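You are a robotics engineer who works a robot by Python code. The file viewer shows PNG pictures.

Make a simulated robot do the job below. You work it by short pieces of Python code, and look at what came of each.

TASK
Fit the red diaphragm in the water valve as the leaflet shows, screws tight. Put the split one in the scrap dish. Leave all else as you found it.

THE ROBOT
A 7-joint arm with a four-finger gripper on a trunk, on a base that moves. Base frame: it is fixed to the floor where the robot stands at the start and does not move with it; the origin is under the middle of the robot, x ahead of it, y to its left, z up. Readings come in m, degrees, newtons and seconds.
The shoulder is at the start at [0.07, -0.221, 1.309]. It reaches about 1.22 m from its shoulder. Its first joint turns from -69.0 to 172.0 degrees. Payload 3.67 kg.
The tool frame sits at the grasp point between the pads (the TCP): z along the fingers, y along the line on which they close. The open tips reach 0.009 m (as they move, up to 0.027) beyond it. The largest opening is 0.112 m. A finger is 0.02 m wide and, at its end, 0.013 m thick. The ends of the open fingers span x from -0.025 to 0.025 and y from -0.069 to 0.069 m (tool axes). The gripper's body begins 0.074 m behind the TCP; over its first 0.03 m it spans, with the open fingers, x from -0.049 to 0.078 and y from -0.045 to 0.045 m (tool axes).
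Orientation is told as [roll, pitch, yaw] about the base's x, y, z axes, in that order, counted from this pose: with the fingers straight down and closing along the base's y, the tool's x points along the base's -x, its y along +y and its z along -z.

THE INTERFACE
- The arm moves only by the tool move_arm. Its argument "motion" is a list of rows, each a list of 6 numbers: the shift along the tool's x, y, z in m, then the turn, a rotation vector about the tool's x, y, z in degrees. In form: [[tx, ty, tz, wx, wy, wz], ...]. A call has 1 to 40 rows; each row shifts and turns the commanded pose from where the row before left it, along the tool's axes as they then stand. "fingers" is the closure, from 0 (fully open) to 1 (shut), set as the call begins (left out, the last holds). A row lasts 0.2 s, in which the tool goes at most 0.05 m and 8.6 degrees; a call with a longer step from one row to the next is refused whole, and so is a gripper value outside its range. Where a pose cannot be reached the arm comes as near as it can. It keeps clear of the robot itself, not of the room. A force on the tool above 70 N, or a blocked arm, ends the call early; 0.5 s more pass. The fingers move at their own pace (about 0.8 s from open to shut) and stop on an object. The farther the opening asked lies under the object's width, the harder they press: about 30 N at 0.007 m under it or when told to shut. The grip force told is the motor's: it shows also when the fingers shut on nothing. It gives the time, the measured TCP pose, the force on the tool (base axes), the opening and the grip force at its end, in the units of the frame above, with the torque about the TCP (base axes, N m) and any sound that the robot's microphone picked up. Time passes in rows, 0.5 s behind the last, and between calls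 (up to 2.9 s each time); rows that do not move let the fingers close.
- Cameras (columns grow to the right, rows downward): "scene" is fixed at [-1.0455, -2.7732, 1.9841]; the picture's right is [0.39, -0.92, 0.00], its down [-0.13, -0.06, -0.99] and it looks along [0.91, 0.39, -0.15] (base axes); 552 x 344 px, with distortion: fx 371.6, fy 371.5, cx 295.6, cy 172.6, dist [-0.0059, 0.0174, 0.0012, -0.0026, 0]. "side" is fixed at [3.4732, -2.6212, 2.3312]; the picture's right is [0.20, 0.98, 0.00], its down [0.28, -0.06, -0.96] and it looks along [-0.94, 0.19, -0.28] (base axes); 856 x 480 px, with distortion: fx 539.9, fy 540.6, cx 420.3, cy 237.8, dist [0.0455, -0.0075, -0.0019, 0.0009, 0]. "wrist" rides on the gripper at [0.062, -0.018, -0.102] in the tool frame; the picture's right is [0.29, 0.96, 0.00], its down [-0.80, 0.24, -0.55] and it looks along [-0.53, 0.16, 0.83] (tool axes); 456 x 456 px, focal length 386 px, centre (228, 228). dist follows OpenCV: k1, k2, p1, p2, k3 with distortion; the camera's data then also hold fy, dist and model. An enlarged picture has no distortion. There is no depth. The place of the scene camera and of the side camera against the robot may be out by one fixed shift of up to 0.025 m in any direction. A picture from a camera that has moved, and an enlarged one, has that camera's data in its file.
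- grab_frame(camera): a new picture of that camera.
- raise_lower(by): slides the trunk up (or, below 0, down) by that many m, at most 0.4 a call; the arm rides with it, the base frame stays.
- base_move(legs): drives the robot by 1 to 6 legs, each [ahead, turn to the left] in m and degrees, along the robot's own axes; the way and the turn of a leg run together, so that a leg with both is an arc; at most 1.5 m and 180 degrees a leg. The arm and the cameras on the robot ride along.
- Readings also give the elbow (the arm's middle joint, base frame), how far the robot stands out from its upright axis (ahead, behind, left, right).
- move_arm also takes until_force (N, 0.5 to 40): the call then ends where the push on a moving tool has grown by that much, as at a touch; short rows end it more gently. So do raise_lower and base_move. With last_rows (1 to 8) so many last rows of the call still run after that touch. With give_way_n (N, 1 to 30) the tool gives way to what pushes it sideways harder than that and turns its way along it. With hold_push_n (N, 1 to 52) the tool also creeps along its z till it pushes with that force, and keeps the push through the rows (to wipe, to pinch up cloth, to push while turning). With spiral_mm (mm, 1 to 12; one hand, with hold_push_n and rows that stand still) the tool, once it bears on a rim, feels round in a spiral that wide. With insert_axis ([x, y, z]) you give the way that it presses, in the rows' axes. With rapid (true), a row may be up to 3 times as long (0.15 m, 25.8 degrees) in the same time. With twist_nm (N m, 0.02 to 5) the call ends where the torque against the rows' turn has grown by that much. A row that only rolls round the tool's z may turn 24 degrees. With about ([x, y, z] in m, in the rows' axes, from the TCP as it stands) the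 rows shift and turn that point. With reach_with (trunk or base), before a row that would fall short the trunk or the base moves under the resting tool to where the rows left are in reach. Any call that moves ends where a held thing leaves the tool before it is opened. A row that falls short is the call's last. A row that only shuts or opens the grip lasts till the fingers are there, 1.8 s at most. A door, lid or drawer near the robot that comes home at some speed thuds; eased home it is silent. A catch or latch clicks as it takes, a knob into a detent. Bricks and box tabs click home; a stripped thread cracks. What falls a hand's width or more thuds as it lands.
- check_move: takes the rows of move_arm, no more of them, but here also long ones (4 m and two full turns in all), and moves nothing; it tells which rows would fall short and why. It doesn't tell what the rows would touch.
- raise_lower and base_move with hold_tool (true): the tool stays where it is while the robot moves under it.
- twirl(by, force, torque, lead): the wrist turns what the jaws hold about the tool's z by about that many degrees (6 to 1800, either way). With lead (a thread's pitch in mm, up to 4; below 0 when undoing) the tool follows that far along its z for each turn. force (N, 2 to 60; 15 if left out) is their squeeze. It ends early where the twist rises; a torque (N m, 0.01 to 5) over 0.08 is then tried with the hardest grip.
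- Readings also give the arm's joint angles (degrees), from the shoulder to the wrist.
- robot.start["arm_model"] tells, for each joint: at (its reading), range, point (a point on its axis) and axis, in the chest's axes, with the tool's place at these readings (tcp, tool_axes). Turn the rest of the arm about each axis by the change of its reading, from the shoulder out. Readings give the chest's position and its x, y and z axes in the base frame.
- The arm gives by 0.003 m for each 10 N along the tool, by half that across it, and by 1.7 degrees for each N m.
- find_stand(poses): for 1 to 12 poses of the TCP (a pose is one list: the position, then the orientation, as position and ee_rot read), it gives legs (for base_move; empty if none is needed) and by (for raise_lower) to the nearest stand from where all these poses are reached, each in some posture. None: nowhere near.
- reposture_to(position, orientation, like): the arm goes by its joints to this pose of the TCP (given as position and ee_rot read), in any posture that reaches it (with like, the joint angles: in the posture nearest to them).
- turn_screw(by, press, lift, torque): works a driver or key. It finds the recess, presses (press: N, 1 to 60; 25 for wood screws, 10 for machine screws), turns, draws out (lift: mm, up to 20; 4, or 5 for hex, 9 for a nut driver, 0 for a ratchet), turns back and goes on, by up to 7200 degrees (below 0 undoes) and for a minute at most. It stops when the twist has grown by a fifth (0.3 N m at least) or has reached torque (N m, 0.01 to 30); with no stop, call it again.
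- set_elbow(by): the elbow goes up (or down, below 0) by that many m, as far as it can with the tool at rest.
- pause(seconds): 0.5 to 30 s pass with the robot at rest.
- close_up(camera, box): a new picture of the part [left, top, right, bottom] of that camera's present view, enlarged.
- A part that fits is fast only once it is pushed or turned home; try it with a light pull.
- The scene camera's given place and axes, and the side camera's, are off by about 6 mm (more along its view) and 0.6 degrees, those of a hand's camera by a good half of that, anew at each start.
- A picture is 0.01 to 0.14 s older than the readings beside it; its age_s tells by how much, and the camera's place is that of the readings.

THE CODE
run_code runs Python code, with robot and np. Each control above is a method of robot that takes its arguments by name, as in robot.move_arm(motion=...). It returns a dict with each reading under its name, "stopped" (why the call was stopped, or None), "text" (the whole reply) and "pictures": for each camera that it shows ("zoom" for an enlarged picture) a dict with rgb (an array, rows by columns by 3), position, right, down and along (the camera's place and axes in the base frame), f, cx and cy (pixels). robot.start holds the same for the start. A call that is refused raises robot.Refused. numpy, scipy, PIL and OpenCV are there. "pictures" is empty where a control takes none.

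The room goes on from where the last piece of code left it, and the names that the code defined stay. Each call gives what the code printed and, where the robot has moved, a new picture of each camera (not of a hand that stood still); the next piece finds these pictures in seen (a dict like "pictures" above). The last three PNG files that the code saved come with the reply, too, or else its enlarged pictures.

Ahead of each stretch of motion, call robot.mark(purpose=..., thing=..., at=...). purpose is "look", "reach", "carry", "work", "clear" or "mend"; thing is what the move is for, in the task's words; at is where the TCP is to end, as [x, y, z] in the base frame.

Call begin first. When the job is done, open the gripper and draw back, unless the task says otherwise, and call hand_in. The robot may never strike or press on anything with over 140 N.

Request:
begin()

```text
The code runs in /workdir/runs/start0.
t: 0.0
position: [0.3907, -0.6697, 1.0472]
ee_rot: [0.0, 0.0, 0.0]
ft_force: [0.0, 0.5, -0.5]
torque: [-0.01, 0.0, 0.01]
opening: 0.112
gripper_force: 0.0
joint angles: [135.5, 13.9, -56.6, 121.8, -122.3, 35.5, 75.7]
elbow: [0.4324, -0.3757, 1.6523]
trunk travel left (down, up): [-0.757, 0.083]
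robot x, y, heading: [0.0001, -0.0021, -0.1]
stands out: [0.521, 0.28, 0.3, 0.748]
chest position: [-0.0005, -0.0016, 1.3092]
chest axes: [[1.0, 0.0, -0.0002], [0.0, 1.0, 0.0006], [0.0002, -0.0006, 1.0]]
at 0 s; pictures: scene, wrist, side
```

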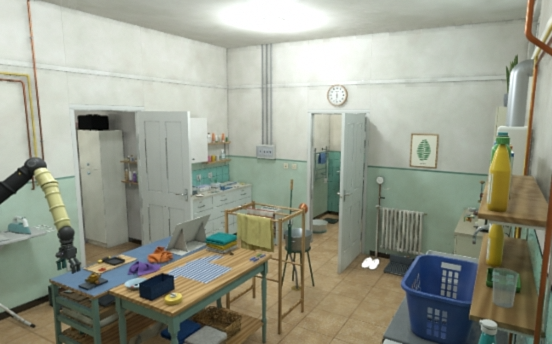

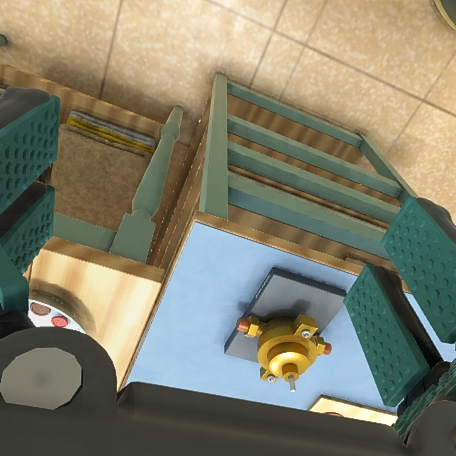

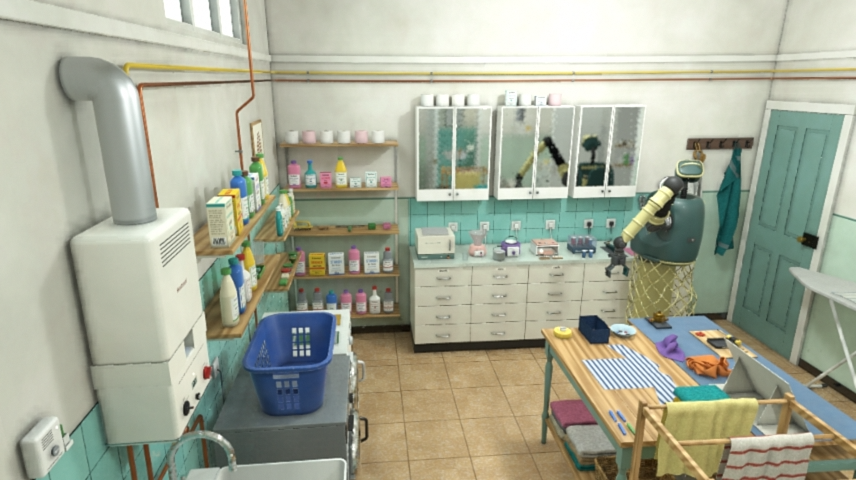

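```python
print({k:v for k,v in robot.start.items() if k not in ('pictures','text')})
for k,p in robot.start['pictures'].items():
    print(k,{a:b for a,b in p.items() if a!='rgb'})
r=robot.close_up(camera='side',box=[630,290,790,400])
r2=robot.close_up(camera='scene',box=[50,210,220,320])
r3=robot.close_up(camera='wrist',box=[200,250,400,450])
```

```text
{'stopped': None, 't': 0.0, 'position': [0.3907, -0.6697, 1.0472], 'ee_rot': [0.0, 0.0, 0.0], 'ft_force': [0.0, 0.5, -0.5], 'torque': [-0.01, 0.0, 0.01], 'opening': 0.112, 'gripper_force': 0.0, 'joint angles': [135.5, 13.9, -56.6, 121.8, -122.3, 35.5, 75.7], 'elbow': [0.4324, -0.3757, 1.6523], 'trunk travel left (down, up)': [-0.757, 0.083], 'robot x, y, heading': [0.0001, -0.0021, -0.1], 'stands out': [0.521, 0.28, 0.3, 0.748], 'chest position': [-0.0005, -0.0016, 1.3092], 'chest axes': [[1.0, 0.0, -0.0002], [0.0, 1.0, 0.0006], [0.0002, -0.0006, 1.0]], 'arm_model': {'at': [135.51, 13.87, -56.61, 121.77, -122.32, 35.52, 75.7], 'range': [[-66.0, 170.0], [-23.0, 147.0], [-147.0, 147.0], [2.0, 144.0], [-164.0, 164.0], [-115.0, 115.0], [-172.0, 172.0]], 'point': [[0.0698, -0.1354, 0.0002], [0.0698, -0.2207, 0.0002], [0.1759, -0.2581, 0.1083], [0.4327, -0.3748, 0.3412], [0.4367, -0.4844, 0.2276], [0.3899, -0.6683, -0.038], [0.3899, -0.6683, -0.093]], 'axis': [[0.0, -1.0, 0.0006], [0.7135, -0.0004, -0.7007], [0.6803, -0.2392, 0.6928], [0.6881, 0.5341, -0.4912], [-0.1435, -0.5634, -0.8136], [0.969, -0.2472, 0.0003], [0.0002, -0.0006, -1.0]], 'slides': [False, False, False, False, False, False, False], 'tcp': [0.3899, -0.6684, -0.2595], 'tool_axes': [[-1.0, 0.0002, -0.0002], [0.0002, 1.0, -0.0006], [0.0002, -0.0006, -1.0]]}}
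scene {'position': array([-1.0455, -2.7732,  1.9841]), 'right': array([ 0.3904, -0.9207,  0.    ]), 'down': array([-0.1337, -0.0567, -0.9894]), 'along': array([ 0.9109,  0.3862, -0.1452]), 'f': 371.6, 'cx': 295.6, 'cy': 172.6, 'fy': 371.5, 'dist': array([-0.0059,  0.0174,  0.0012, -0.0026,  0.    ]), 'model': 'radial', 'age_s': 0.08}
wrist {'position': array([ 0.3286, -0.688 ,  1.1504]), 'right': array([-2.878e-01,  9.577e-01,  2.000e-04]), 'down': array([0.7968, 0.2392, 0.5549]), 'along': array([ 0.5314,  0.1598, -0.8319]), 'f': 386.3, 'cx': 228.0, 'cy': 228.0, 'age_s': 0.074}
side {'position': array([ 3.4732, -2.6212,  2.3312]), 'right': array([0.1986, 0.9801, 0.    ]), 'down': array([ 0.2754, -0.0558, -0.9597]), 'along': array([-0.9406,  0.1906, -0.281 ]), 'f': 539.9, 'cx': 420.3, 'cy': 237.8, 'fy': 540.6, 'dist': array([ 0.0455, -0.0075, -0.0019,  0.0009,  0.    ]), 'model': 'radial', 'age_s': 0.067}
at 0 s; pictures: 002_zoom.png, 003_zoom.png, 004_zoom.png
```

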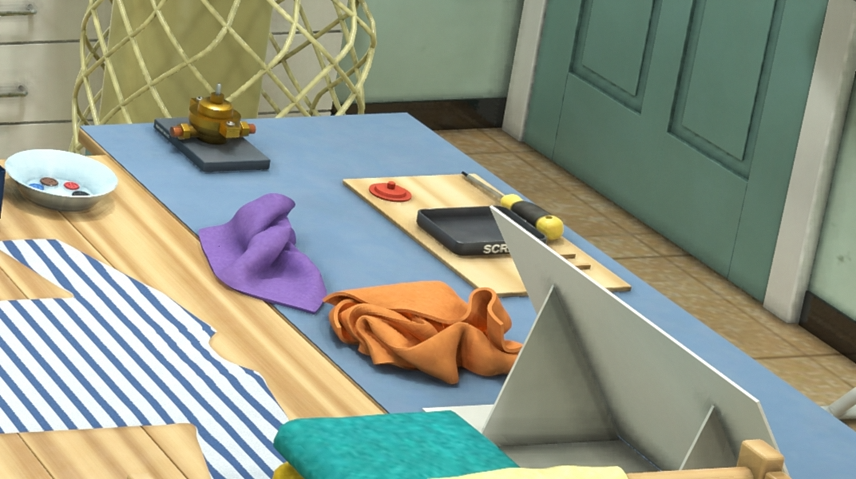

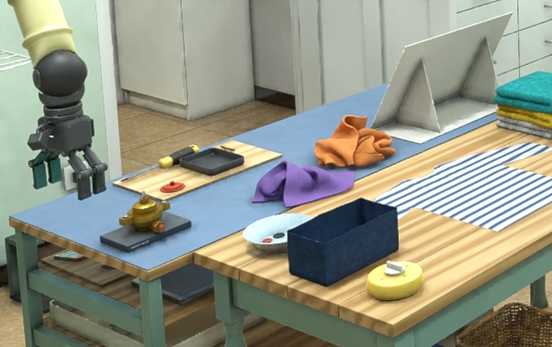

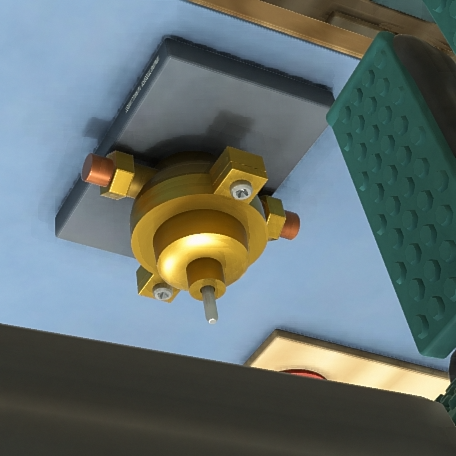

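```python
import cv2, json
from PIL import Image
from scipy.spatial.transform import Rotation as Rot
def ray(p,u,v):
    if 'dist' in p and p.get('dist') is not None and np.any(np.array(p['dist'])!=0):
        K=np.array([[p['f'],0,p['cx']],[0,p.get('fy',p['f']),p['cy']],[0,0,1]])
        xy=cv2.undistortPoints(np.array([[[u,v]]],float),K,np.array(p['dist']))[0,0]
    else:
        xy=[(u-p['cx'])/p['f'],(v-p['cy'])/p.get('fy',p['f'])]
    d=np.array(p['right'])*xy[0]+np.array(p['down'])*xy[1]+np.array(p['along'])
    return np.array(p['position']),d/np.linalg.norm(d)
def onz(p,u,v,z):
    o,d=ray(p,u,v); return o+d*(z-o[2])/d[2]
def tri(obs):
    A=np.zeros((3,3));b=np.zeros(3);R=[]
    for p,u,v in obs:
        o,d=ray(p,u,v);M=np.eye(3)-np.outer(d,d);A+=M;b+=M@o;R.append((o,M))
    x=np.linalg.solve(A,b)
    return x,[round(float(np.linalg.norm(M@(x-o))),4) for o,M in R]
def proj(p,X):
    d=np.array(X)-p['position']
    z=d@p['along']
    return np.array([p['cx']+p['f']*(d@p['right'])/z,p['cy']+p.get('fy',p['f'])*(d@p['down'])/z])
def zoom(cam,box):
    return robot.close_up(camera=cam,box=box)['pictures']['zoom']
Zs1=r['pictures']['zoom'];Zc1=r2['pictures']['zoom'];Zw1=r3['pictures']['zoom']
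print({a:b for a,b in Zs1.items() if a!='rgb'})
Zs2=zoom('side',[635,300,695,340])
Zs3=zoom('side',[685,320,765,365])
Zc2=zoom('scene',[70,245,140,295])
```

```text
{'position': array([ 3.4732, -2.6212,  2.3312]), 'right': array([0.1986, 0.9801, 0.    ]), 'down': array([ 0.2754, -0.0558, -0.9597]), 'along': array([-0.9406,  0.1906, -0.281 ]), 'f': 2370.3, 'cx': -822.7, 'cy': -226.3, 'age_s': 0.067}
at 0 s; pictures: 005_zoom.png, 006_zoom.png, 007_zoom.png
```

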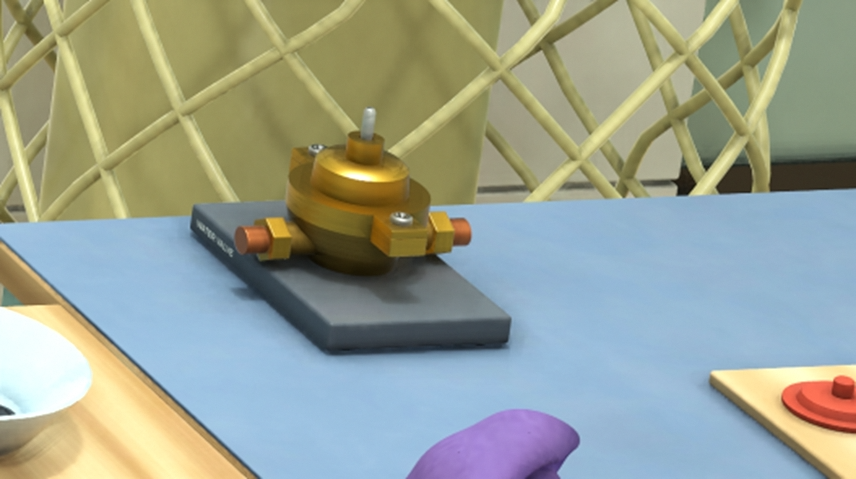

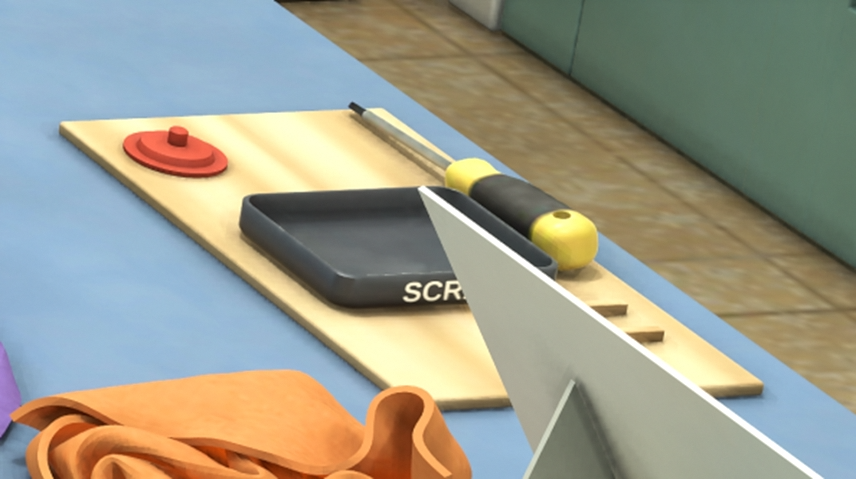

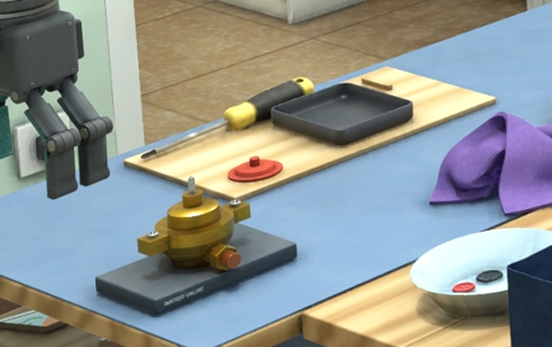

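```python
print('pin top',tri([(Zs2,369,110),(Zc2,191,178),(Zw1,212,321)]))
print('pin top s/c',tri([(Zs2,369,110),(Zc2,191,178)]))
print('screwA(near robot)',tri([(Zs2,317,148),(Zc2,152,234),(Zw1,241,191)]))
print('screwB',tri([(Zs2,401,217),(Zc2,236,202),(Zw1,162,294)]))
print('red knob',tri([(Zs3,178,129),(Zc2,254,158)]))
print('driver tip',tri([(Zs3,351,104),(Zc2,142,157)]))
print('driver end',tri([(Zs3,572,245),(Zc2,310,86)]))
print('board corners',tri([(Zs3,60,123),(Zc2,229,196)]),tri([(Zs3,382,109),(Zc2,124,160)]),tri([(Zs3,762,382),(Zc2,388,67)]))
print('leaflet top near',tri([(Zs1,491,208),(Zc1,405,46)]))
print('leaflet top far',tri([(Zs1,757,402),(Zc1,511,13)]))
print('table corners',tri([(Zs1,408,113),(Zc1,10,216)]),tri([(Zs1,81,126),(Zc1,148,271)]))
Zc3=zoom('scene',[150,205,230,265])
Zs4=zoom('side',[690,330,856,460])
```

```text
pin top (array([ 0.6634902 , -0.51678254,  0.92714539]), [0.0082, 0.012, 0.0176])
pin top s/c (array([ 0.67213347, -0.51743985,  0.9361645 ]), [0.0009, 0.0009])
screwA(near robot) (array([ 0.6191114 , -0.51375508,  0.88696944]), [0.0085, 0.0108, 0.0165])
screwB (array([ 0.7064908 , -0.52175023,  0.88547105]), [0.0082, 0.0124, 0.0176])
red knob (array([ 0.86325277, -0.36898865,  0.85887533]), [0.0, 0.0])
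driver tip (array([ 0.83402572, -0.23049912,  0.84801485]), [0.0008, 0.0008])
driver end (array([ 1.03454257, -0.25681753,  0.86228517]), [0.0017, 0.0017])
board corners (array([ 0.80677538, -0.39877346,  0.84050635]), [0.0021, 0.0021]) (array([ 0.83068809, -0.20580199,  0.84132394]), [0.0012, 0.0012]) (array([ 1.15720805, -0.24328175,  0.84187376]), [0.0006, 0.0006])
leaflet top near (array([ 1.36326838, -0.66377784,  1.09620532]), [0.0007, 0.0007])
leaflet top far (array([ 1.77566659, -0.70766085,  1.09397728]), [0.0012, 0.0012])
table corners (array([ 0.61584422, -0.14517457,  0.83377849]), [0.0006, 0.0006]) (array([ 0.55984024, -0.65723376,  0.8296961 ]), [0.004, 0.004])
at 0 s; pictures: 008_zoom.png, 009_zoom.png
```

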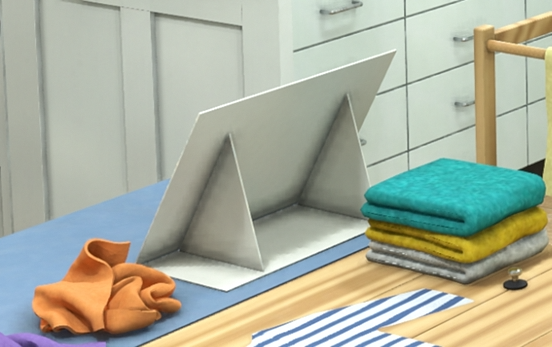

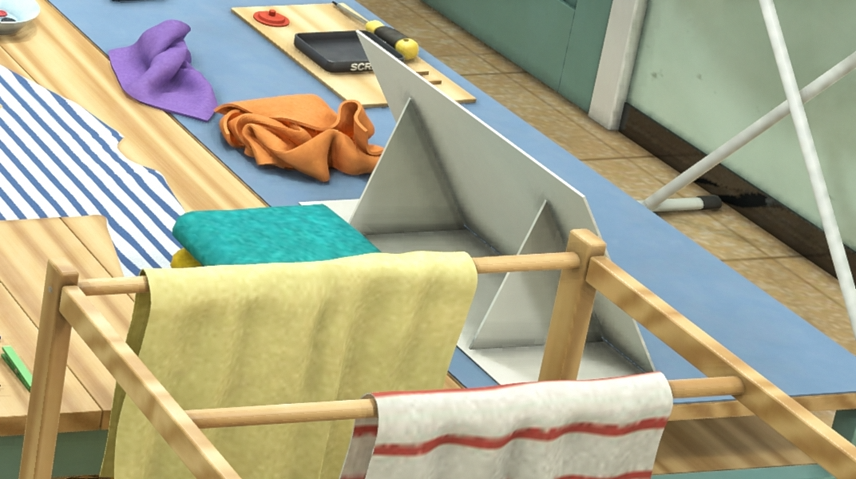

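```python
R0=np.diag([-1.,1,-1])
def Rm(e): return Rot.from_euler('xyz',e,degrees=True).as_matrix()@R0
def eul(R): return Rot.from_matrix(R@R0).as_euler('xyz',degrees=True)
def Rax(a,deg):
    a=np.array(a,float);return Rot.from_rotvec(a/np.linalg.norm(a)*np.radians(deg)).as_matrix()
Rz=lambda d:Rax([0,0,1],d);Ry=lambda d:Rax([0,1,0],d);Rx=lambda d:Rax([1,0,0],d)
S={'r':robot.start}
def P(): return np.array(S['r']['position'])
def RR(): return Rm(S['r']['ee_rot'])
def show(r):
    print('t',r['t'],'pos',r['position'],'rot',r['ee_rot'],'F',r['ft_force'],'T',r['torque'],'open',r['opening'],'grip',r['gripper_force'],'q',r['joint angles'],'stopped',r['stopped'])
def upd(r):
    S['r']=r; show(r); return r
def torows(ps,Rs):
    rows=[]
    for k in range(len(ps)-1):
        t=Rs[k].T@(ps[k+1]-ps[k]);w=np.degrees(Rot.from_matrix(Rs[k].T@Rs[k+1]).as_rotvec())
        rows.append([float(x) for x in (*t,*w)])
    return rows
from scipy.spatial.transform import Slerp
def path(wps,v=0.04,w=7.5,p0=None,R_0=None,blend=0.04,ease=True):
    """smooth path through waypoints [(p,R)], corners rounded; returns rows, poses"""
    p0=P() if p0 is None else np.array(p0);R_0=RR() if R_0 is None else R_0
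    pts=[p0]+[np.array(a,float) for a,b in wps];Rs=[R_0]+[b for a,b in wps]
    L=[max(np.linalg.norm(pts[i+1]-pts[i])/v,np.degrees(Rot.from_matrix(Rs[i].T@Rs[i+1]).magnitude())/w,1e-3) for i in range(len(pts)-1)]
    s=np.r_[0,np.cumsum(L)];sl=Slerp(s,Rot.from_matrix(np.array(Rs)))
    def lin(u):
        u=np.clip(u,0,s[-1]);return np.array([np.interp(u,s,[p[j] for p in pts]) for j in range(3)]),sl(u)
    def at(u):
        h=min(blend/v,u,s[-1]-u)
        if h<1e-6 or len(pts)==2: p,R=lin(u);return p,R.as_matrix()
        us=u+np.linspace(-h,h,9);o=[lin(x) for x in us]
        return np.mean([a for a,b in o],0),Rot.concatenate([b for a,b in o]).mean().as_matrix()
    if ease and s[-1]>2:
        n=int(np.ceil(s[-1]+1));st=np.ones(n);st[0]=st[-1]=0.5
    else:
        n=int(np.ceil(s[-1]));st=np.ones(n)
    us=np.r_[0,np.cumsum(st)]/st.sum()*s[-1]
    o=[at(u) for u in us]
    return torows([a for a,b in o],[b for a,b in o]),o
def go(wps,v=0.04,w=7.5,blend=0.04,p0=None,R_0=None,extra=0,**kw):
    rows,o=path(wps,v,w,p0,R_0,blend)
    rows=rows+[[0.]*6]*extra
    assert len(rows)<=40,len(rows)
    return upd(robot.move_arm(motion=rows,**kw))
def chk(wps,**kw):
    rows,o=path(wps,**kw);r=robot.check_move(motion=rows);print(len(rows),r['text'])
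# wrist camera in tool frame
w0=robot.start['pictures']['wrist'];Rt=Rm(robot.start['ee_rot']);pt=np.array(robot.start['position'])
WC={k:Rt.T@w0[k] for k in('right','down','along')};WC['position']=Rt.T@(w0['position']-pt)
print(WC)
def wcam(p,R):
    return dict(position=np.array(p)+R@WC['position'],right=R@WC['right'],down=R@WC['down'],along=R@WC['along'],f=386.3,cx=228,cy=228)
# kinematics
AM=robot.start['arm_model']
def fk(q,chest=(0,0,1.3092),yaw=0):
    T=np.eye(4);pts=[]
    for i in range(7):
        a=np.array(AM['axis'][i]);p=np.array(AM['point'][i]);Ri=Rax(a,q[i]-AM['at'][i])
        pts.append(T[:3,:3]@p+T[:3,3])
        Ti=np.eye(4);Ti[:3,:3]=Ri;Ti[:3,3]=p-Ri@p;T=T@Ti
    p=T[:3,:3]@np.array(AM['tcp'])+T[:3,3];R=T[:3,:3]@np.array(AM['tool_axes']).T
    C=Rz(yaw);return C@p+np.array(chest),C@R,[C@x+np.array(chest) for x in pts]
from scipy.optimize import least_squares
lo=np.array([a for a,b in AM['range']]);hi=np.array([b for a,b in AM['range']])
def ik(p,R,q0,chest=(0,0,1.3092),yaw=0,reg=1e-4):
    q0=np.clip(np.array(q0,float),lo+.1,hi-.1)
    def f(q):
        a,b,_=fk(q,chest,yaw);return np.r_[a-p,0.2*Rot.from_matrix(R.T@b).as_rotvec(),reg*np.radians(q-q0)*10]
    s=least_squares(f,q0,bounds=(lo,hi));return s.x,np.linalg.norm(s.fun[:6])
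Rl=Rz(-38)@Ry(-18)@Rz(-16.7)@R0
c=np.array([0.76,-0.12,1.29]);pl=c-Rl@WC['position']
cam=wcam(pl,Rl);print(pl,eul(Rl))
for n,X in dict(l1=(1.363,-.664,1.096),l2=(1.776,-.708,1.094),l3=(1.375,-.54,.84),l4=(1.79,-.585,.84),tip=(.834,-.23,.848),end=(1.035,-.257,.86),red=(.863,-.369,.86),b=(1.157,-.243,.84)).items(): print(n,proj(cam,X).round())
chk([(pl,Rl)])
print(ik(pl,Rl,AM['at']))
z=zoom('side',[640,140,856,420]);z=zoom('scene',[0,150,200,344])
```

```text
{'right': array([ 2.878e-01,  9.577e-01, -2.000e-04]), 'down': array([-0.7968,  0.2392, -0.5549]), 'along': array([-0.5314,  0.1598,  0.8319]), 'position': array([ 0.0621, -0.0183, -0.1032])}
[ 0.8334535  -0.17779037  1.21185657] [  5.33419005 -17.21651741 -55.50807724]
l1 [198. 407.]
l2 [288. 440.]
l3 [249. 276.]
l4 [318. 339.]
tip [185. -51.]
end [275. 112.]
red [114.  63.]
b [325. 154.]
19 would fall short: row 13, 14, 15, 16, 17, 18, 19 (row 13: the arm would meet the robot's body; short by 0.019 m and 2.0 degrees; another posture of the arm reaches the last pose; with reach_with the robot looks for a place from which the rows are in reach)
(array([ 145.63756073,  -23.        ,  -16.05693301,  107.31857339,
       -110.50330574,   25.63509372,  172.        ]), np.float64(0.06914419903656555))
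at 0 s; pictures: scene, wrist, side, 011_zoom.png, 012_zoom.png
```

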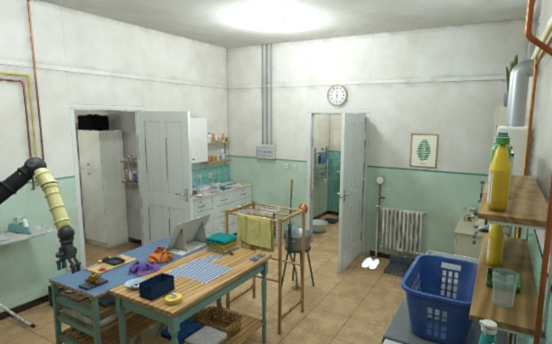

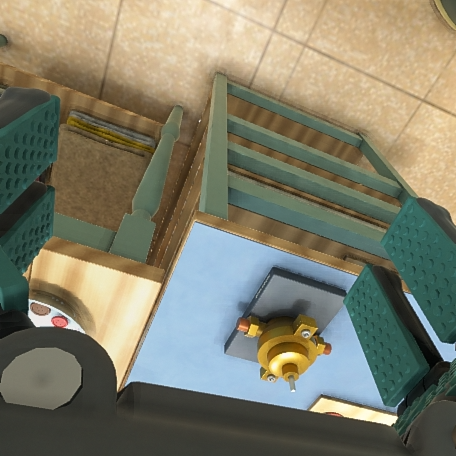

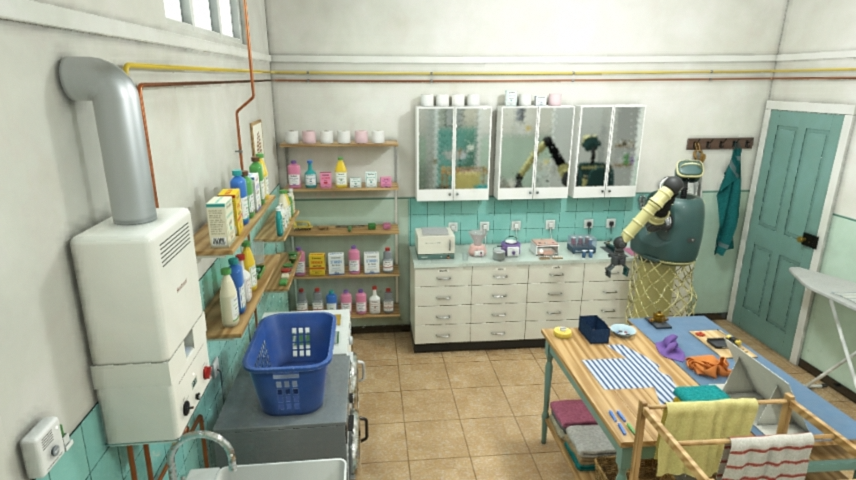

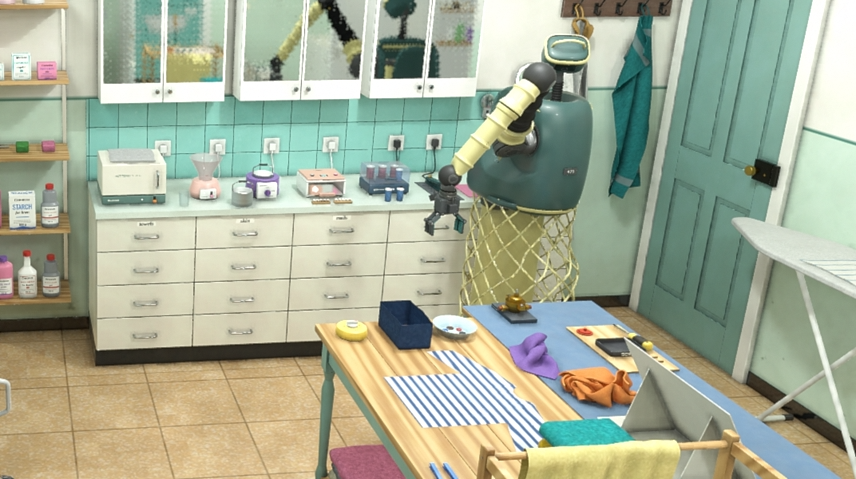

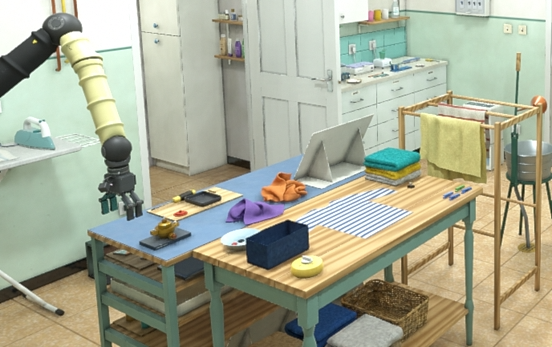

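```python
Zs5=zoom('side',[640,140,856,420]);Zc4=z
print('iron nose',onz(Zs5,733,222,0.9),'foot',onz(Zs5,765,416,0),onz(Zs5,815,413,0),'wall',onz(Zs5,745,385,0),onz(Zs5,850,450,0))
print('iron foot2',onz(Zc4,60,313,0),onz(Zc4,100,143,0.9))
def rel(p,R,b):
    C=Rz(-b[2]);return C@(np.array(p)-[b[0],b[1],0]),C@R
def chk_at(b,wps,start=None):
    ps=[P()];Rs=[RR()]
    for p,R in wps:
        a,c=rel(p,R,b);ps.append(a);Rs.append(c)
    r=robot.check_move(motion=torows(ps,Rs));return r['text']
dn=lambda yaw:Rz(yaw)@R0
hz=lambda yaw,t=90:Rz(yaw)@Ry(-t)@R0   # fingers toward azimuth yaw, camera below for t=90
print(hz(0))
for b in [(0.28,0.17,0),(0.33,0.19,0),(0.3,0.15,15),(0.25,0.07,20)]:
    Rl=Rz(-36)@Ry(-24)@Rz(-16.7)@R0
    print(b)
    print(' look',chk_at(b,[((0.9,-0.2,1.16),Rl),((0.99,-0.25,0.95),dn(-7)),((0.99,-0.25,0.86),dn(-7)),((0.99,-0.25,0.98),dn(-7)),((0.6,-0.3,0.95),dn(90)),((0.6,-0.3,0.86),dn(173))]))
    print(' valve',chk_at(b,[((0.66,-0.52,1.07),dn(0)),((0.66,-0.52,0.9),dn(0)),((0.66,-0.52,1.0),dn(0)),((1.1,-0.3,1.0),dn(0)),((1.1,-0.3,0.88),dn(0))]))
    print(' edge',chk_at(b,[((0.6,-0.3,0.95),dn(90)),((0.6,-0.3,0.86),dn(173)),((0.5,-0.29,0.95),dn(173)),((0.53,-0.29,0.85),Ry(0)@hz(-7)@Rz(180)),((0.58,-0.3,0.85),hz(-7)@Rz(180))]))
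```

```text
iron nose [0.11759861 0.96010306 0.9       ] foot [0.31397451 1.14248735 0.        ] [0.33829004 1.39405633 0.        ] wall [0.05298671 1.2914889  0.        ] [0.62144778 1.26785597 0.        ]
iron foot2 [1.05568023 0.85555601 0.        ] [1.28787386 0.74507068 0.9       ]
[[-2.22044605e-16  0.00000000e+00  1.00000000e+00]
 [ 0.00000000e+00  1.00000000e+00  0.00000000e+00]
 [-1.00000000e+00  0.00000000e+00 -2.22044605e-16]]
(0.28, 0.17, 0)
 look would fall short: row 5 (row 5: joint 4 at its end (1 is at the shoulder); short by 0.009 m and 2.0 degrees; another posture of the arm reaches the last pose; with reach_with the robot looks for a place from which the rows are in reach)
 valve every row is in reach
 edge would fall short: row 1, 3, 4, 5 (row 1: joint 4 at its end (1 is at the shoulder); short by 0.006 m and 2.0 degrees; another posture of the arm reaches the last pose; with reach_with the robot looks for a place from which the rows are in reach)
(0.33, 0.19, 0)
 look would fall short: row 5, 6 (row 5: joint 4 at its end (1 is at the shoulder); short by 0.044 m and 11.0 degrees; another posture of the arm reaches the last pose; with reach_with the robot looks for a place from which the rows are in reach)
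 valve every row is in reach
 edge would fall short: row 1, 2, 3, 4, 5 (row 1: joint 4 at its end (1 is at the shoulder); short by 0.028 m and 10.0 degrees; another posture of the arm reaches the last pose; with reach_with the robot looks for a place from which the rows are in reach)
(0.3, 0.15, 15)
 look would fall short: row 5, 6 (row 5: joint 4 at its end (1 is at the shoulder); short by 0.092 m and 23.0 degrees; another posture of the arm reaches the last pose; with reach_with the robot looks for a place from which the rows are in reach)
 valve every row is in reach
 edge would fall short: row 1, 2, 3, 4, 5 (row 1: joint 4 at its end (1 is at the shoulder); short by 0.071 m and 19.0 degrees; another posture of the arm reaches the last pose; with reach_with the robot looks for a place from which the rows are in reach)
(0.25, 0.07, 20)
 look would fall short: row 5, 6 (row 5: joint 4 at its end (1 is at the shoulder); short by 0.111 m and 27.0 degrees; the last pose is in reach with the trunk moved by 0.05 m; with reach_with the robot looks for a place from which the rows are in reach)
 valve every row is in reach
 edge would fall short: row 1, 2, 3, 4, 5 (row 1: joint 4 at its end (1 is at the shoulder); short by 0.096 m and 23.0 degrees; another posture of the arm reaches the last pose; with reach_with the robot looks for a place from which the rows are in reach)
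at 0 s; pictures: scene, wrist, side, 014_zoom.png
```

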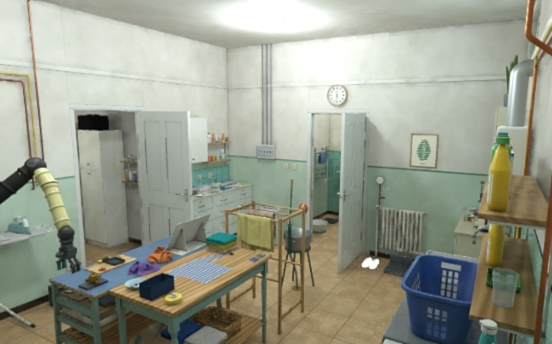

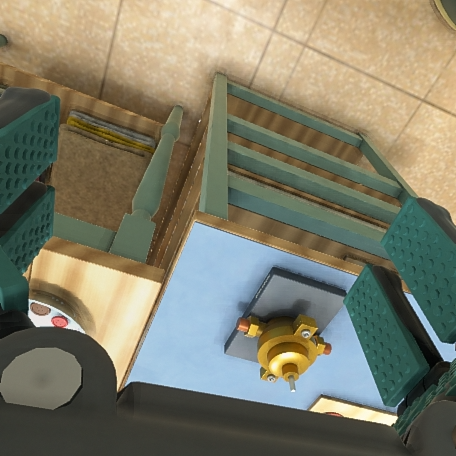

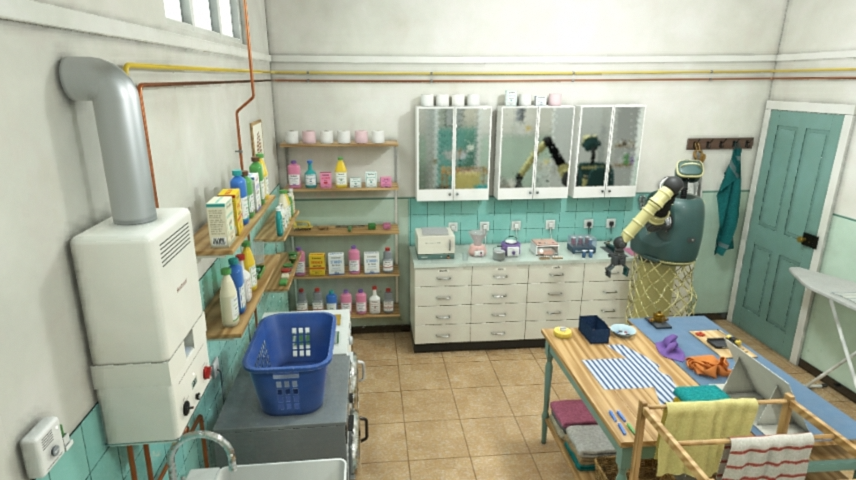

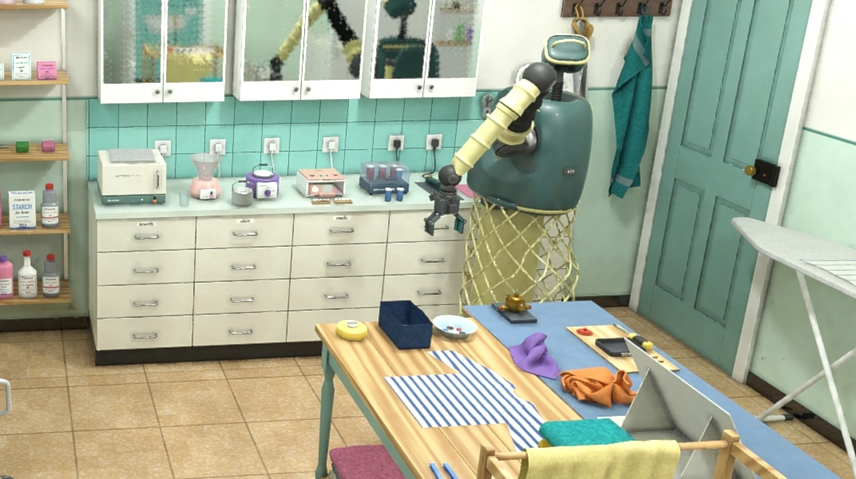

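```python
LF=[(1.363,-.664,1.096),(1.776,-.708,1.094),(1.375,-.54,.84),(1.79,-.585,.84)]
BD=[(.834,-.23,.848),(1.035,-.257,.86),(.863,-.369,.86),(1.157,-.243,.84),(1.13,-.43,.84)]
res=[]
for c in [(0.70,-0.15,1.2),(0.7,-0.2,1.2),(0.65,-0.1,1.15),(0.65,-0.15,1.15),(0.75,-0.12,1.18)]:
  for az,tl,ro in [(-30,-26,0),(-30,-26,20),(-28,-28,35),(-28,-26,50)]:
    R=Rz(az)@Ry(tl)@Rz(-16.7)@R0
    R=Rax(R@WC['along'],-ro)@R
    p=np.array(c)-R@WC['position'];cam=wcam(p,R)
    rows,o=path([(p,R)]);t=robot.check_move(motion=rows)['text']
    print(c,az,tl,ro,p.round(2),eul(R).round(),t[:90])
    if c==(0.70,-0.15,1.2): print('   ',[tuple(proj(cam,X).round().astype(int).tolist()) for X in LF],[tuple(proj(cam,X).round().astype(int).tolist()) for X in BD])
```

```text
(0.7, -0.15, 1.2) -30 -26 0 [ 0.79 -0.2   1.14] [  8. -25. -48.] would fall short: row 14, 15, 16, 17 (row 14: the arm would meet the robot's body; short b
    [(171, 393), (247, 411), (228, 265), (283, 318)] [(225, -51), (290, 129), (120, 62), (329, 168), (211, 196)]
(0.7, -0.15, 1.2) -30 -26 20 [ 0.79 -0.2   1.14] [-11. -28. -30.] would fall short: row 12, 13, 14, 15, 16, 17 (row 12: the arm would meet the robot's body;
    [(118, 364), (183, 406), (215, 263), (249, 331)] [(321, -35), (320, 156), (184, 35), (344, 206), (223, 192)]
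(0.7, -0.15, 1.2) -28 -28 35 [ 0.79 -0.2   1.14] [-26. -28. -13.] would fall short: row 11, 12, 13, 14, 15, 16, 17 (row 11: the arm would meet the robot's b
    [(84, 310), (136, 367), (204, 240), (218, 314)] [(392, -23), (335, 166), (237, 7), (343, 221), (231, 174)]
(0.7, -0.15, 1.2) -28 -26 50 [ 0.79 -0.2   1.14] [-39. -21.  -1.] would fall short: row 10, 11, 12, 13, 14, 15, 16, 17 (row 10: the arm would meet the robot
    [(55, 279), (91, 349), (191, 242), (185, 318)] [(435, 41), (336, 205), (283, 29), (330, 260), (235, 185)]
(0.7, -0.2, 1.2) -30 -26 0 [ 0.79 -0.25  1.14] [  8. -25. -48.] would fall short: row 14, 15, 16 (row 14: the arm would meet the robot's body; short by 0.
(0.7, -0.2, 1.2) -30 -26 20 [ 0.79 -0.25  1.14] [-11. -28. -30.] would fall short: row 12, 13, 14, 15, 16 (row 12: the arm would meet the robot's body; sho
(0.7, -0.2, 1.2) -28 -28 35 [ 0.79 -0.25  1.14] [-26. -28. -13.] would fall short: row 11, 12, 13, 14, 15, 16 (row 11: the arm would meet the robot's body;
(0.7, -0.2, 1.2) -28 -26 50 [ 0.79 -0.25  1.14] [-39. -21.  -1.] would fall short: row 10, 11, 12, 13, 14, 15, 16 (row 10: the arm would meet the robot's b
(0.65, -0.1, 1.15) -30 -26 0 [ 0.74 -0.15  1.09] [  8. -25. -48.] would fall short: row 14, 15, 16, 17 (row 14: the arm would meet the robot's body; short b
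(0.65, -0.1, 1.15) -30 -26 20 [ 0.74 -0.15  1.09] [-11. -28. -30.] would fall short: row 12, 13, 14, 15, 16, 17 (row 12: the arm would meet the robot's body;
(0.65, -0.1, 1.15) -28 -28 35 [ 0.74 -0.15  1.09] [-26. -28. -13.] would fall short: row 11, 12, 13, 14, 15, 16, 17 (row 11: the arm would meet the robot's b
(0.65, -0.1, 1.15) -28 -26 50 [ 0.74 -0.15  1.09] [-39. -21.  -1.] would fall short: row 10, 11, 12, 13, 14, 15, 16, 17 (row 10: the arm would meet the robot
(0.65, -0.15, 1.15) -30 -26 0 [ 0.74 -0.2   1.09] [  8. -25. -48.] would fall short: row 14, 15, 16 (row 14: the arm would meet the robot's body; short by 0.
(0.65, -0.15, 1.15) -30 -26 20 [ 0.74 -0.2   1.09] [-11. -28. -30.] would fall short: row 12, 13, 14, 15, 16 (row 12: the arm would meet the robot's body; sho
(0.65, -0.15, 1.15) -28 -28 35 [ 0.74 -0.2   1.09] [-26. -28. -13.] would fall short: row 11, 12, 13, 14, 15, 16 (row 11: the arm would meet the robot's body;
(0.65, -0.15, 1.15) -28 -26 50 [ 0.74 -0.2   1.09] [-39. -21.  -1.] would fall short: row 10, 11, 12, 13, 14, 15, 16 (row 10: the arm would meet the robot's b
(0.75, -0.12, 1.18) -30 -26 0 [ 0.84 -0.17  1.12] [  8. -25. -48.] would fall short: row 14, 15, 16, 17, 18 (row 14: the arm would meet the robot's body; sho
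(0.75, -0.12, 1.18) -30 -26 20 [ 0.84 -0.17  1.12] [-11. -28. -30.] would fall short: row 12, 13, 14, 15, 16, 17, 18 (row 12: the arm would meet the robot's b
(0.75, -0.12, 1.18) -28 -28 35 [ 0.84 -0.17  1.12] [-26. -28. -13.] would fall short: row 11, 12, 13, 14, 15, 16, 17, 18 (row 11: the arm would meet the robot
(0.75, -0.12, 1.18) -28 -26 50 [ 0.84 -0.17  1.12] [-39. -21.  -1.] would fall short: row 10, 11, 12, 13, 14, 15, 16, 17, 18 (row 10: the arm would meet the r
at 0 s; pictures: scene, wrist, side
```

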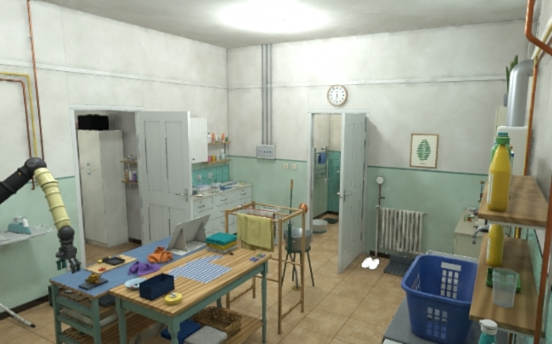

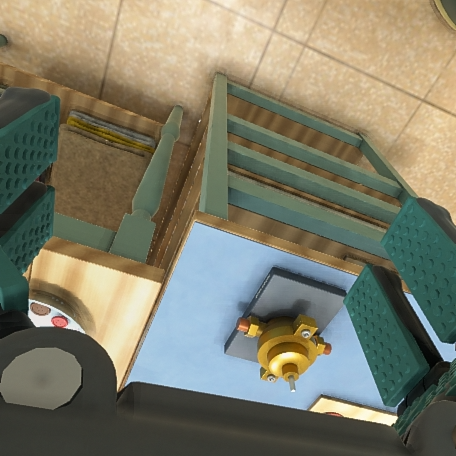

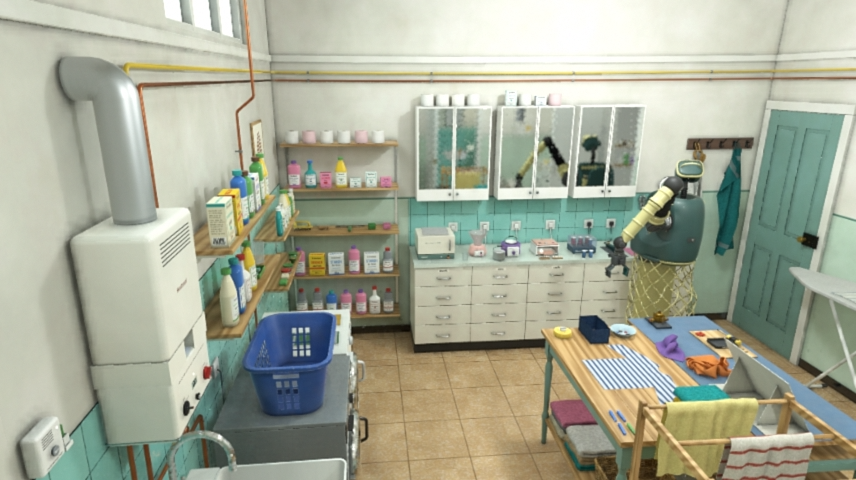

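```python
import time
def chk_at(b,wps,dz=0):
    ps=[P()];Rs=[RR()]
    for p,R in wps:
        a,c=rel(p,R,b);ps.append(a-[0,0,dz]);Rs.append(c)
    r=robot.check_move(motion=torows(ps,Rs));return r['text']
def hzu(az,t=90): return Rz(az)@Ry(-t)@Rz(180)@R0  # fingers toward az, camera on top
Rl=Rz(-33)@Ry(-27)@Rz(-16.7)@R0
t0=time.time()
for b in [(0.2,0.2,0),(0.25,0.28,0),(0.35,0.33,0),(0.3,0.25,-10),(0.2,0.15,10),(0.45,0.38,0),(0.45,0.38,-20)]:
  for dz in [0.0]:
    print(b,dz)
    A=[((0.88,-0.18,1.14),Rl),((0.99,-0.25,0.95),dn(-7)),((0.99,-0.25,0.86),dn(-7)),((0.99,-0.25,0.95),dn(-7))]
    near=A+[((0.75,-0.28,0.95),dn(83)),((0.6,-0.3,0.86),dn(173)),((0.5,-0.29,0.92),hzu(-7,45)),((0.52,-0.29,0.85),hzu(-7)),((0.58,-0.3,0.85),hzu(-7)),((0.58,-0.3,0.95),hzu(-7)),((0.66,-0.52,1.1),dn(173))]
    front=A+[((0.72,-0.18,0.95),dn(83)),((0.72,-0.18,0.86),dn(83)),((0.73,-0.08,0.92),hzu(-97,45)),((0.73,-0.10,0.85),hzu(-97)),((0.72,-0.15,0.85),hzu(-97)),((0.72,-0.15,0.95),hzu(-97)),((0.66,-0.52,1.1),dn(83))]
    print(' near',chk_at(b,near,dz)[:170]);print(' front',chk_at(b,front,dz)[:170])
print(time.time()-t0)
```

```text
(0.2, 0.2, 0) 0.0
 near would fall short: row 7, 8, 9, 10, 11 (row 7: joint 1, 4, 5 at its end (1 is at the shoulder); short by 0.064 m and 24.0 degrees; another posture of the arm reaches the l
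 front would fall short: row 7, 8, 9, 10, 11 (row 7: the arm would meet the robot's body; short by 0.056 m and 22.0 degrees; another posture of the arm reaches the last pose; wi
(0.25, 0.28, 0) 0.0
 near would fall short: row 7, 8, 9, 10, 11 (row 7: joint 1, 5 at its end (1 is at the shoulder); short by 0.079 m and 30.0 degrees; another posture of the arm reaches the last
 front every row is in reach
(0.35, 0.33, 0) 0.0
 near would fall short: row 7, 8, 9, 10, 11 (row 7: joint 6, 7 at its end (1 is at the shoulder); short by 0.005 m and 2.0 degrees; another posture of the arm reaches the last 
 front every row is in reach
(0.3, 0.25, -10) 0.0
 near would fall short: row 7, 8, 9, 10, 11 (row 7: joint 1, 5 at its end (1 is at the shoulder); short by 0.068 m and 25.0 degrees; another posture of the arm reaches the last
 front every row is in reach
(0.2, 0.15, 10) 0.0
 near would fall short: row 7, 8, 9, 10, 11 (row 7: joint 4, 5 at its end (1 is at the shoulder); short by 0.083 m and 32.0 degrees; another posture of the arm reaches the last
 front every row is in reach
(0.45, 0.38, 0) 0.0
 near would fall short: row 7, 8, 9, 10, 11 (row 7: joint 6, 7 at its end (1 is at the shoulder); short by 0.016 m and 6.0 degrees; another posture of the arm reaches the last 
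 front would fall short: row 7, 8, 11 (row 7: joint 4 at its end (1 is at the shoulder); short by 0.073 m and 28.0 degrees; another posture of the arm reaches the last pose; wit
(0.45, 0.38, -20) 0.0
 near would fall short: row 7, 8, 9, 10, 11 (row 7: joint 1, 5 at its end (1 is at the shoulder); short by 0.075 m and 28.0 degrees; another posture of the arm reaches the last
 front every row is in reach
16.94570827484131
at 0 s; pictures: scene, wrist, side
```

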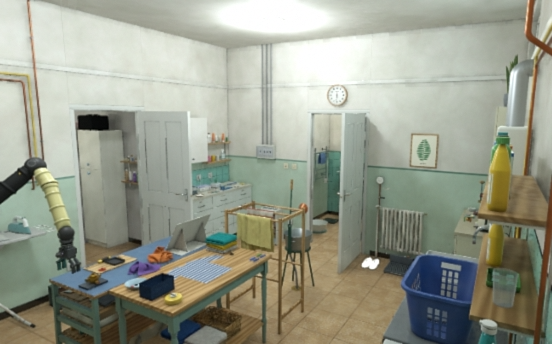

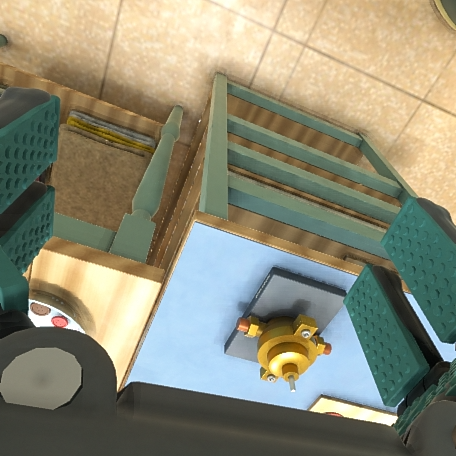

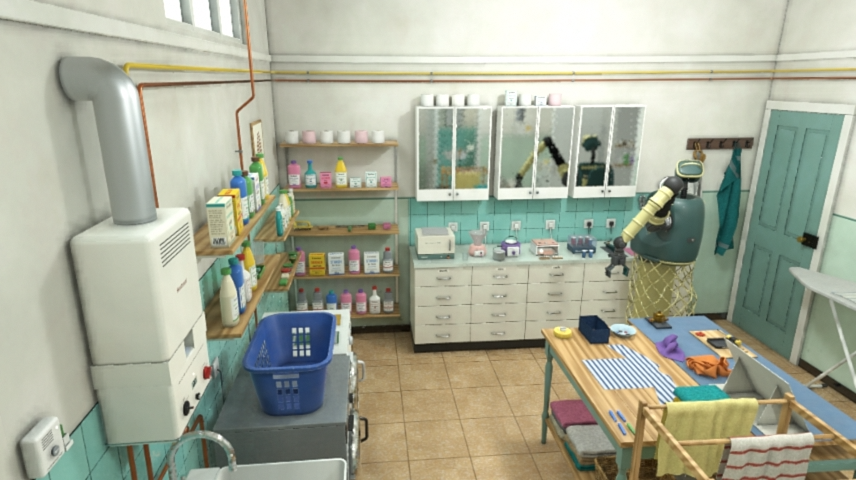

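```python
def simlegs(legs,b=(0,0,0)):
    x,y,h=b;h=np.radians(h);tr=[]
    for d,a in legs:
        a=np.radians(a)
        for k in range(50):
            x+=d/50*np.cos(h+a/100);y+=d/50*np.sin(h+a/100);h+=a/50
            tr.append((x,y,np.degrees(h)))
    return np.array(tr)
legs=[[0.08,52],[0.31,0],[0.08,-52]]
tr=simlegs(legs);print(tr[-1])
hand=np.array([np.array([x,y,0])+Rz(h)@P() for x,y,h in tr]);print(hand[::15].round(2))
print('min dist to table corner',np.min(np.hypot(tr[:,0]-0.6,tr[:,1]+0.145)))
robot.mark(purpose='reach',thing='screwdriver',at=[float(x) for x in hand[-1]])
r=upd(robot.base_move(legs=legs));print(r['text'])
```

```text
[ 3.29779089e-01  3.12041111e-01 -1.59027734e-15]
[[ 0.4  -0.66  1.05]
 [ 0.59 -0.53  1.05]
 [ 0.73 -0.34  1.05]
 [ 0.82 -0.13  1.05]
 [ 0.88 -0.02  1.05]
 [ 0.94  0.06  1.05]
 [ 0.99  0.13  1.05]
 [ 1.02  0.1   1.05]
 [ 0.96 -0.08  1.05]
 [ 0.85 -0.24  1.05]]
min dist to table corner 0.5281985783809217
t 7.1 pos [0.6941, -0.3818, 1.0481] rot [0.1, 0.1, -2.2] F [0.9, 0.3, -0.7] T [0.01, -0.02, -0.02] open 0.112 grip 0.0 q [135.3, 13.7, -56.7, 121.8, -122.1, 35.7, 75.5] stopped None
t: 7.1
position: [0.6941, -0.3818, 1.0481]
ee_rot: [0.1, 0.1, -2.2]
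ft_force: [0.9, 0.3, -0.7]
torque: [0.01, -0.02, -0.02]
opening: 0.112
gripper_force: 0.0
joint angles: [135.3, 13.7, -56.7, 121.8, -122.1, 35.7, 75.5]
elbow: [0.7484, -0.0891, 1.6509]
trunk travel left (down, up): [-0.757, 0.083]
robot x, y, heading: [0.3344, 0.2992, -1.9]
stands out: [0.522, 0.28, 0.3, 0.748]
chest position: [0.3301, 0.3003, 1.3093]
chest axes: [[0.9992, -0.0389, -0.0002], [0.0389, 0.9992, 0.0008], [0.0001, -0.0008, 1.0]]
at 7 s; pictures: scene, wrist, side
```

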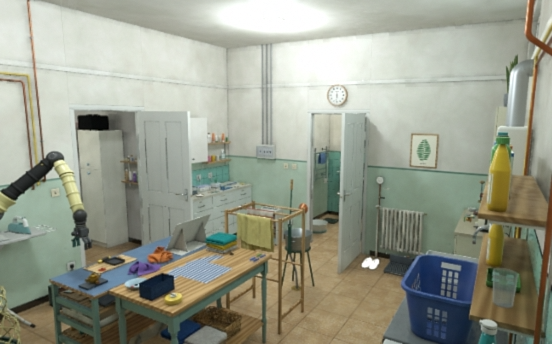

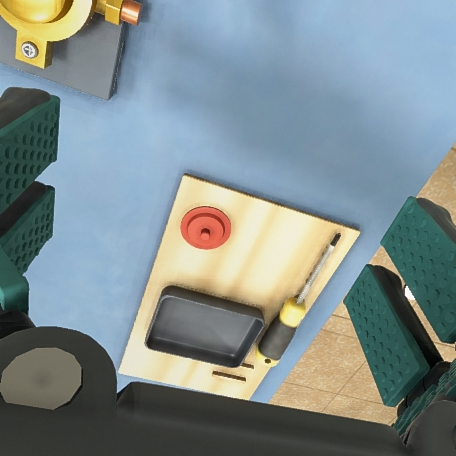

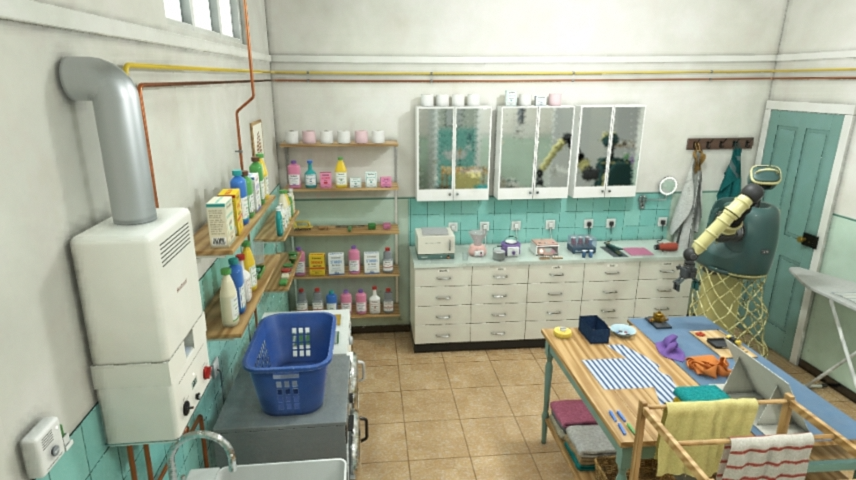

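```python
W1=seen['wrist']
Zw2=zoom('wrist',[230,215,380,385]);Zw3=zoom('wrist',[0,0,150,150]);Zw4=zoom('wrist',[165,190,245,270])
print(Zw2['rgb'].shape,Zw2['f'])
```

```text
(456, 456, 3) 1036.2
at 7 s; pictures: 066_zoom.png, 067_zoom.png, 068_zoom.png
```

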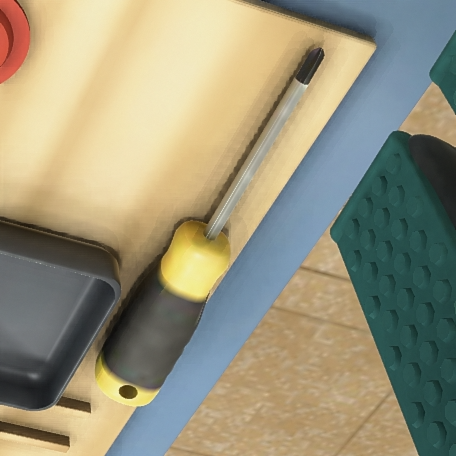

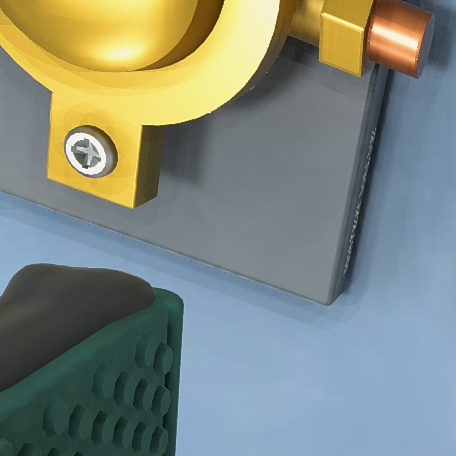

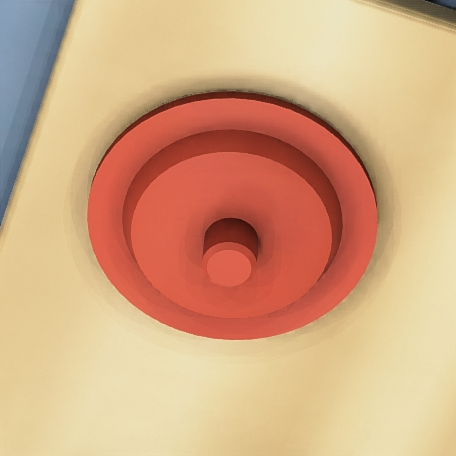

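```python
Rl=Rz(-36)@Ry(-29)@Rz(-16.7)@R0
c=np.array([0.88,-0.08,1.16]);pl=c-Rl@WC['position'];cam=wcam(pl,Rl)
print(pl,[tuple(proj(cam,X).round().astype(int).tolist()) for X in LF],[tuple(proj(cam,X).round().astype(int).tolist()) for X in BD])
chk([(pl,Rl)])
robot.mark(purpose='look',thing='leaflet',at=[float(x) for x in pl])
r=go([(pl,Rl)])
```

```text
[ 0.96609923 -0.14294651  1.10112557] [(121, 387), (235, 399), (186, 240), (274, 297)] [(-76, -293), (169, 45), (-113, -45), (256, 105), (125, 154)]
11 every row is in reach
t 9.7 pos [0.9663, -0.1424, 1.1003] rot [8.6, -27.4, -54.9] F [-0.7, 0.3, -0.7] T [0.01, -0.01, -0.01] open 0.112 grip 0.1 q [141.7, -11.9, -26.3, 126.7, -62.8, 14.5, 107.0] stopped None
at 10 s; pictures: scene, wrist, side
```

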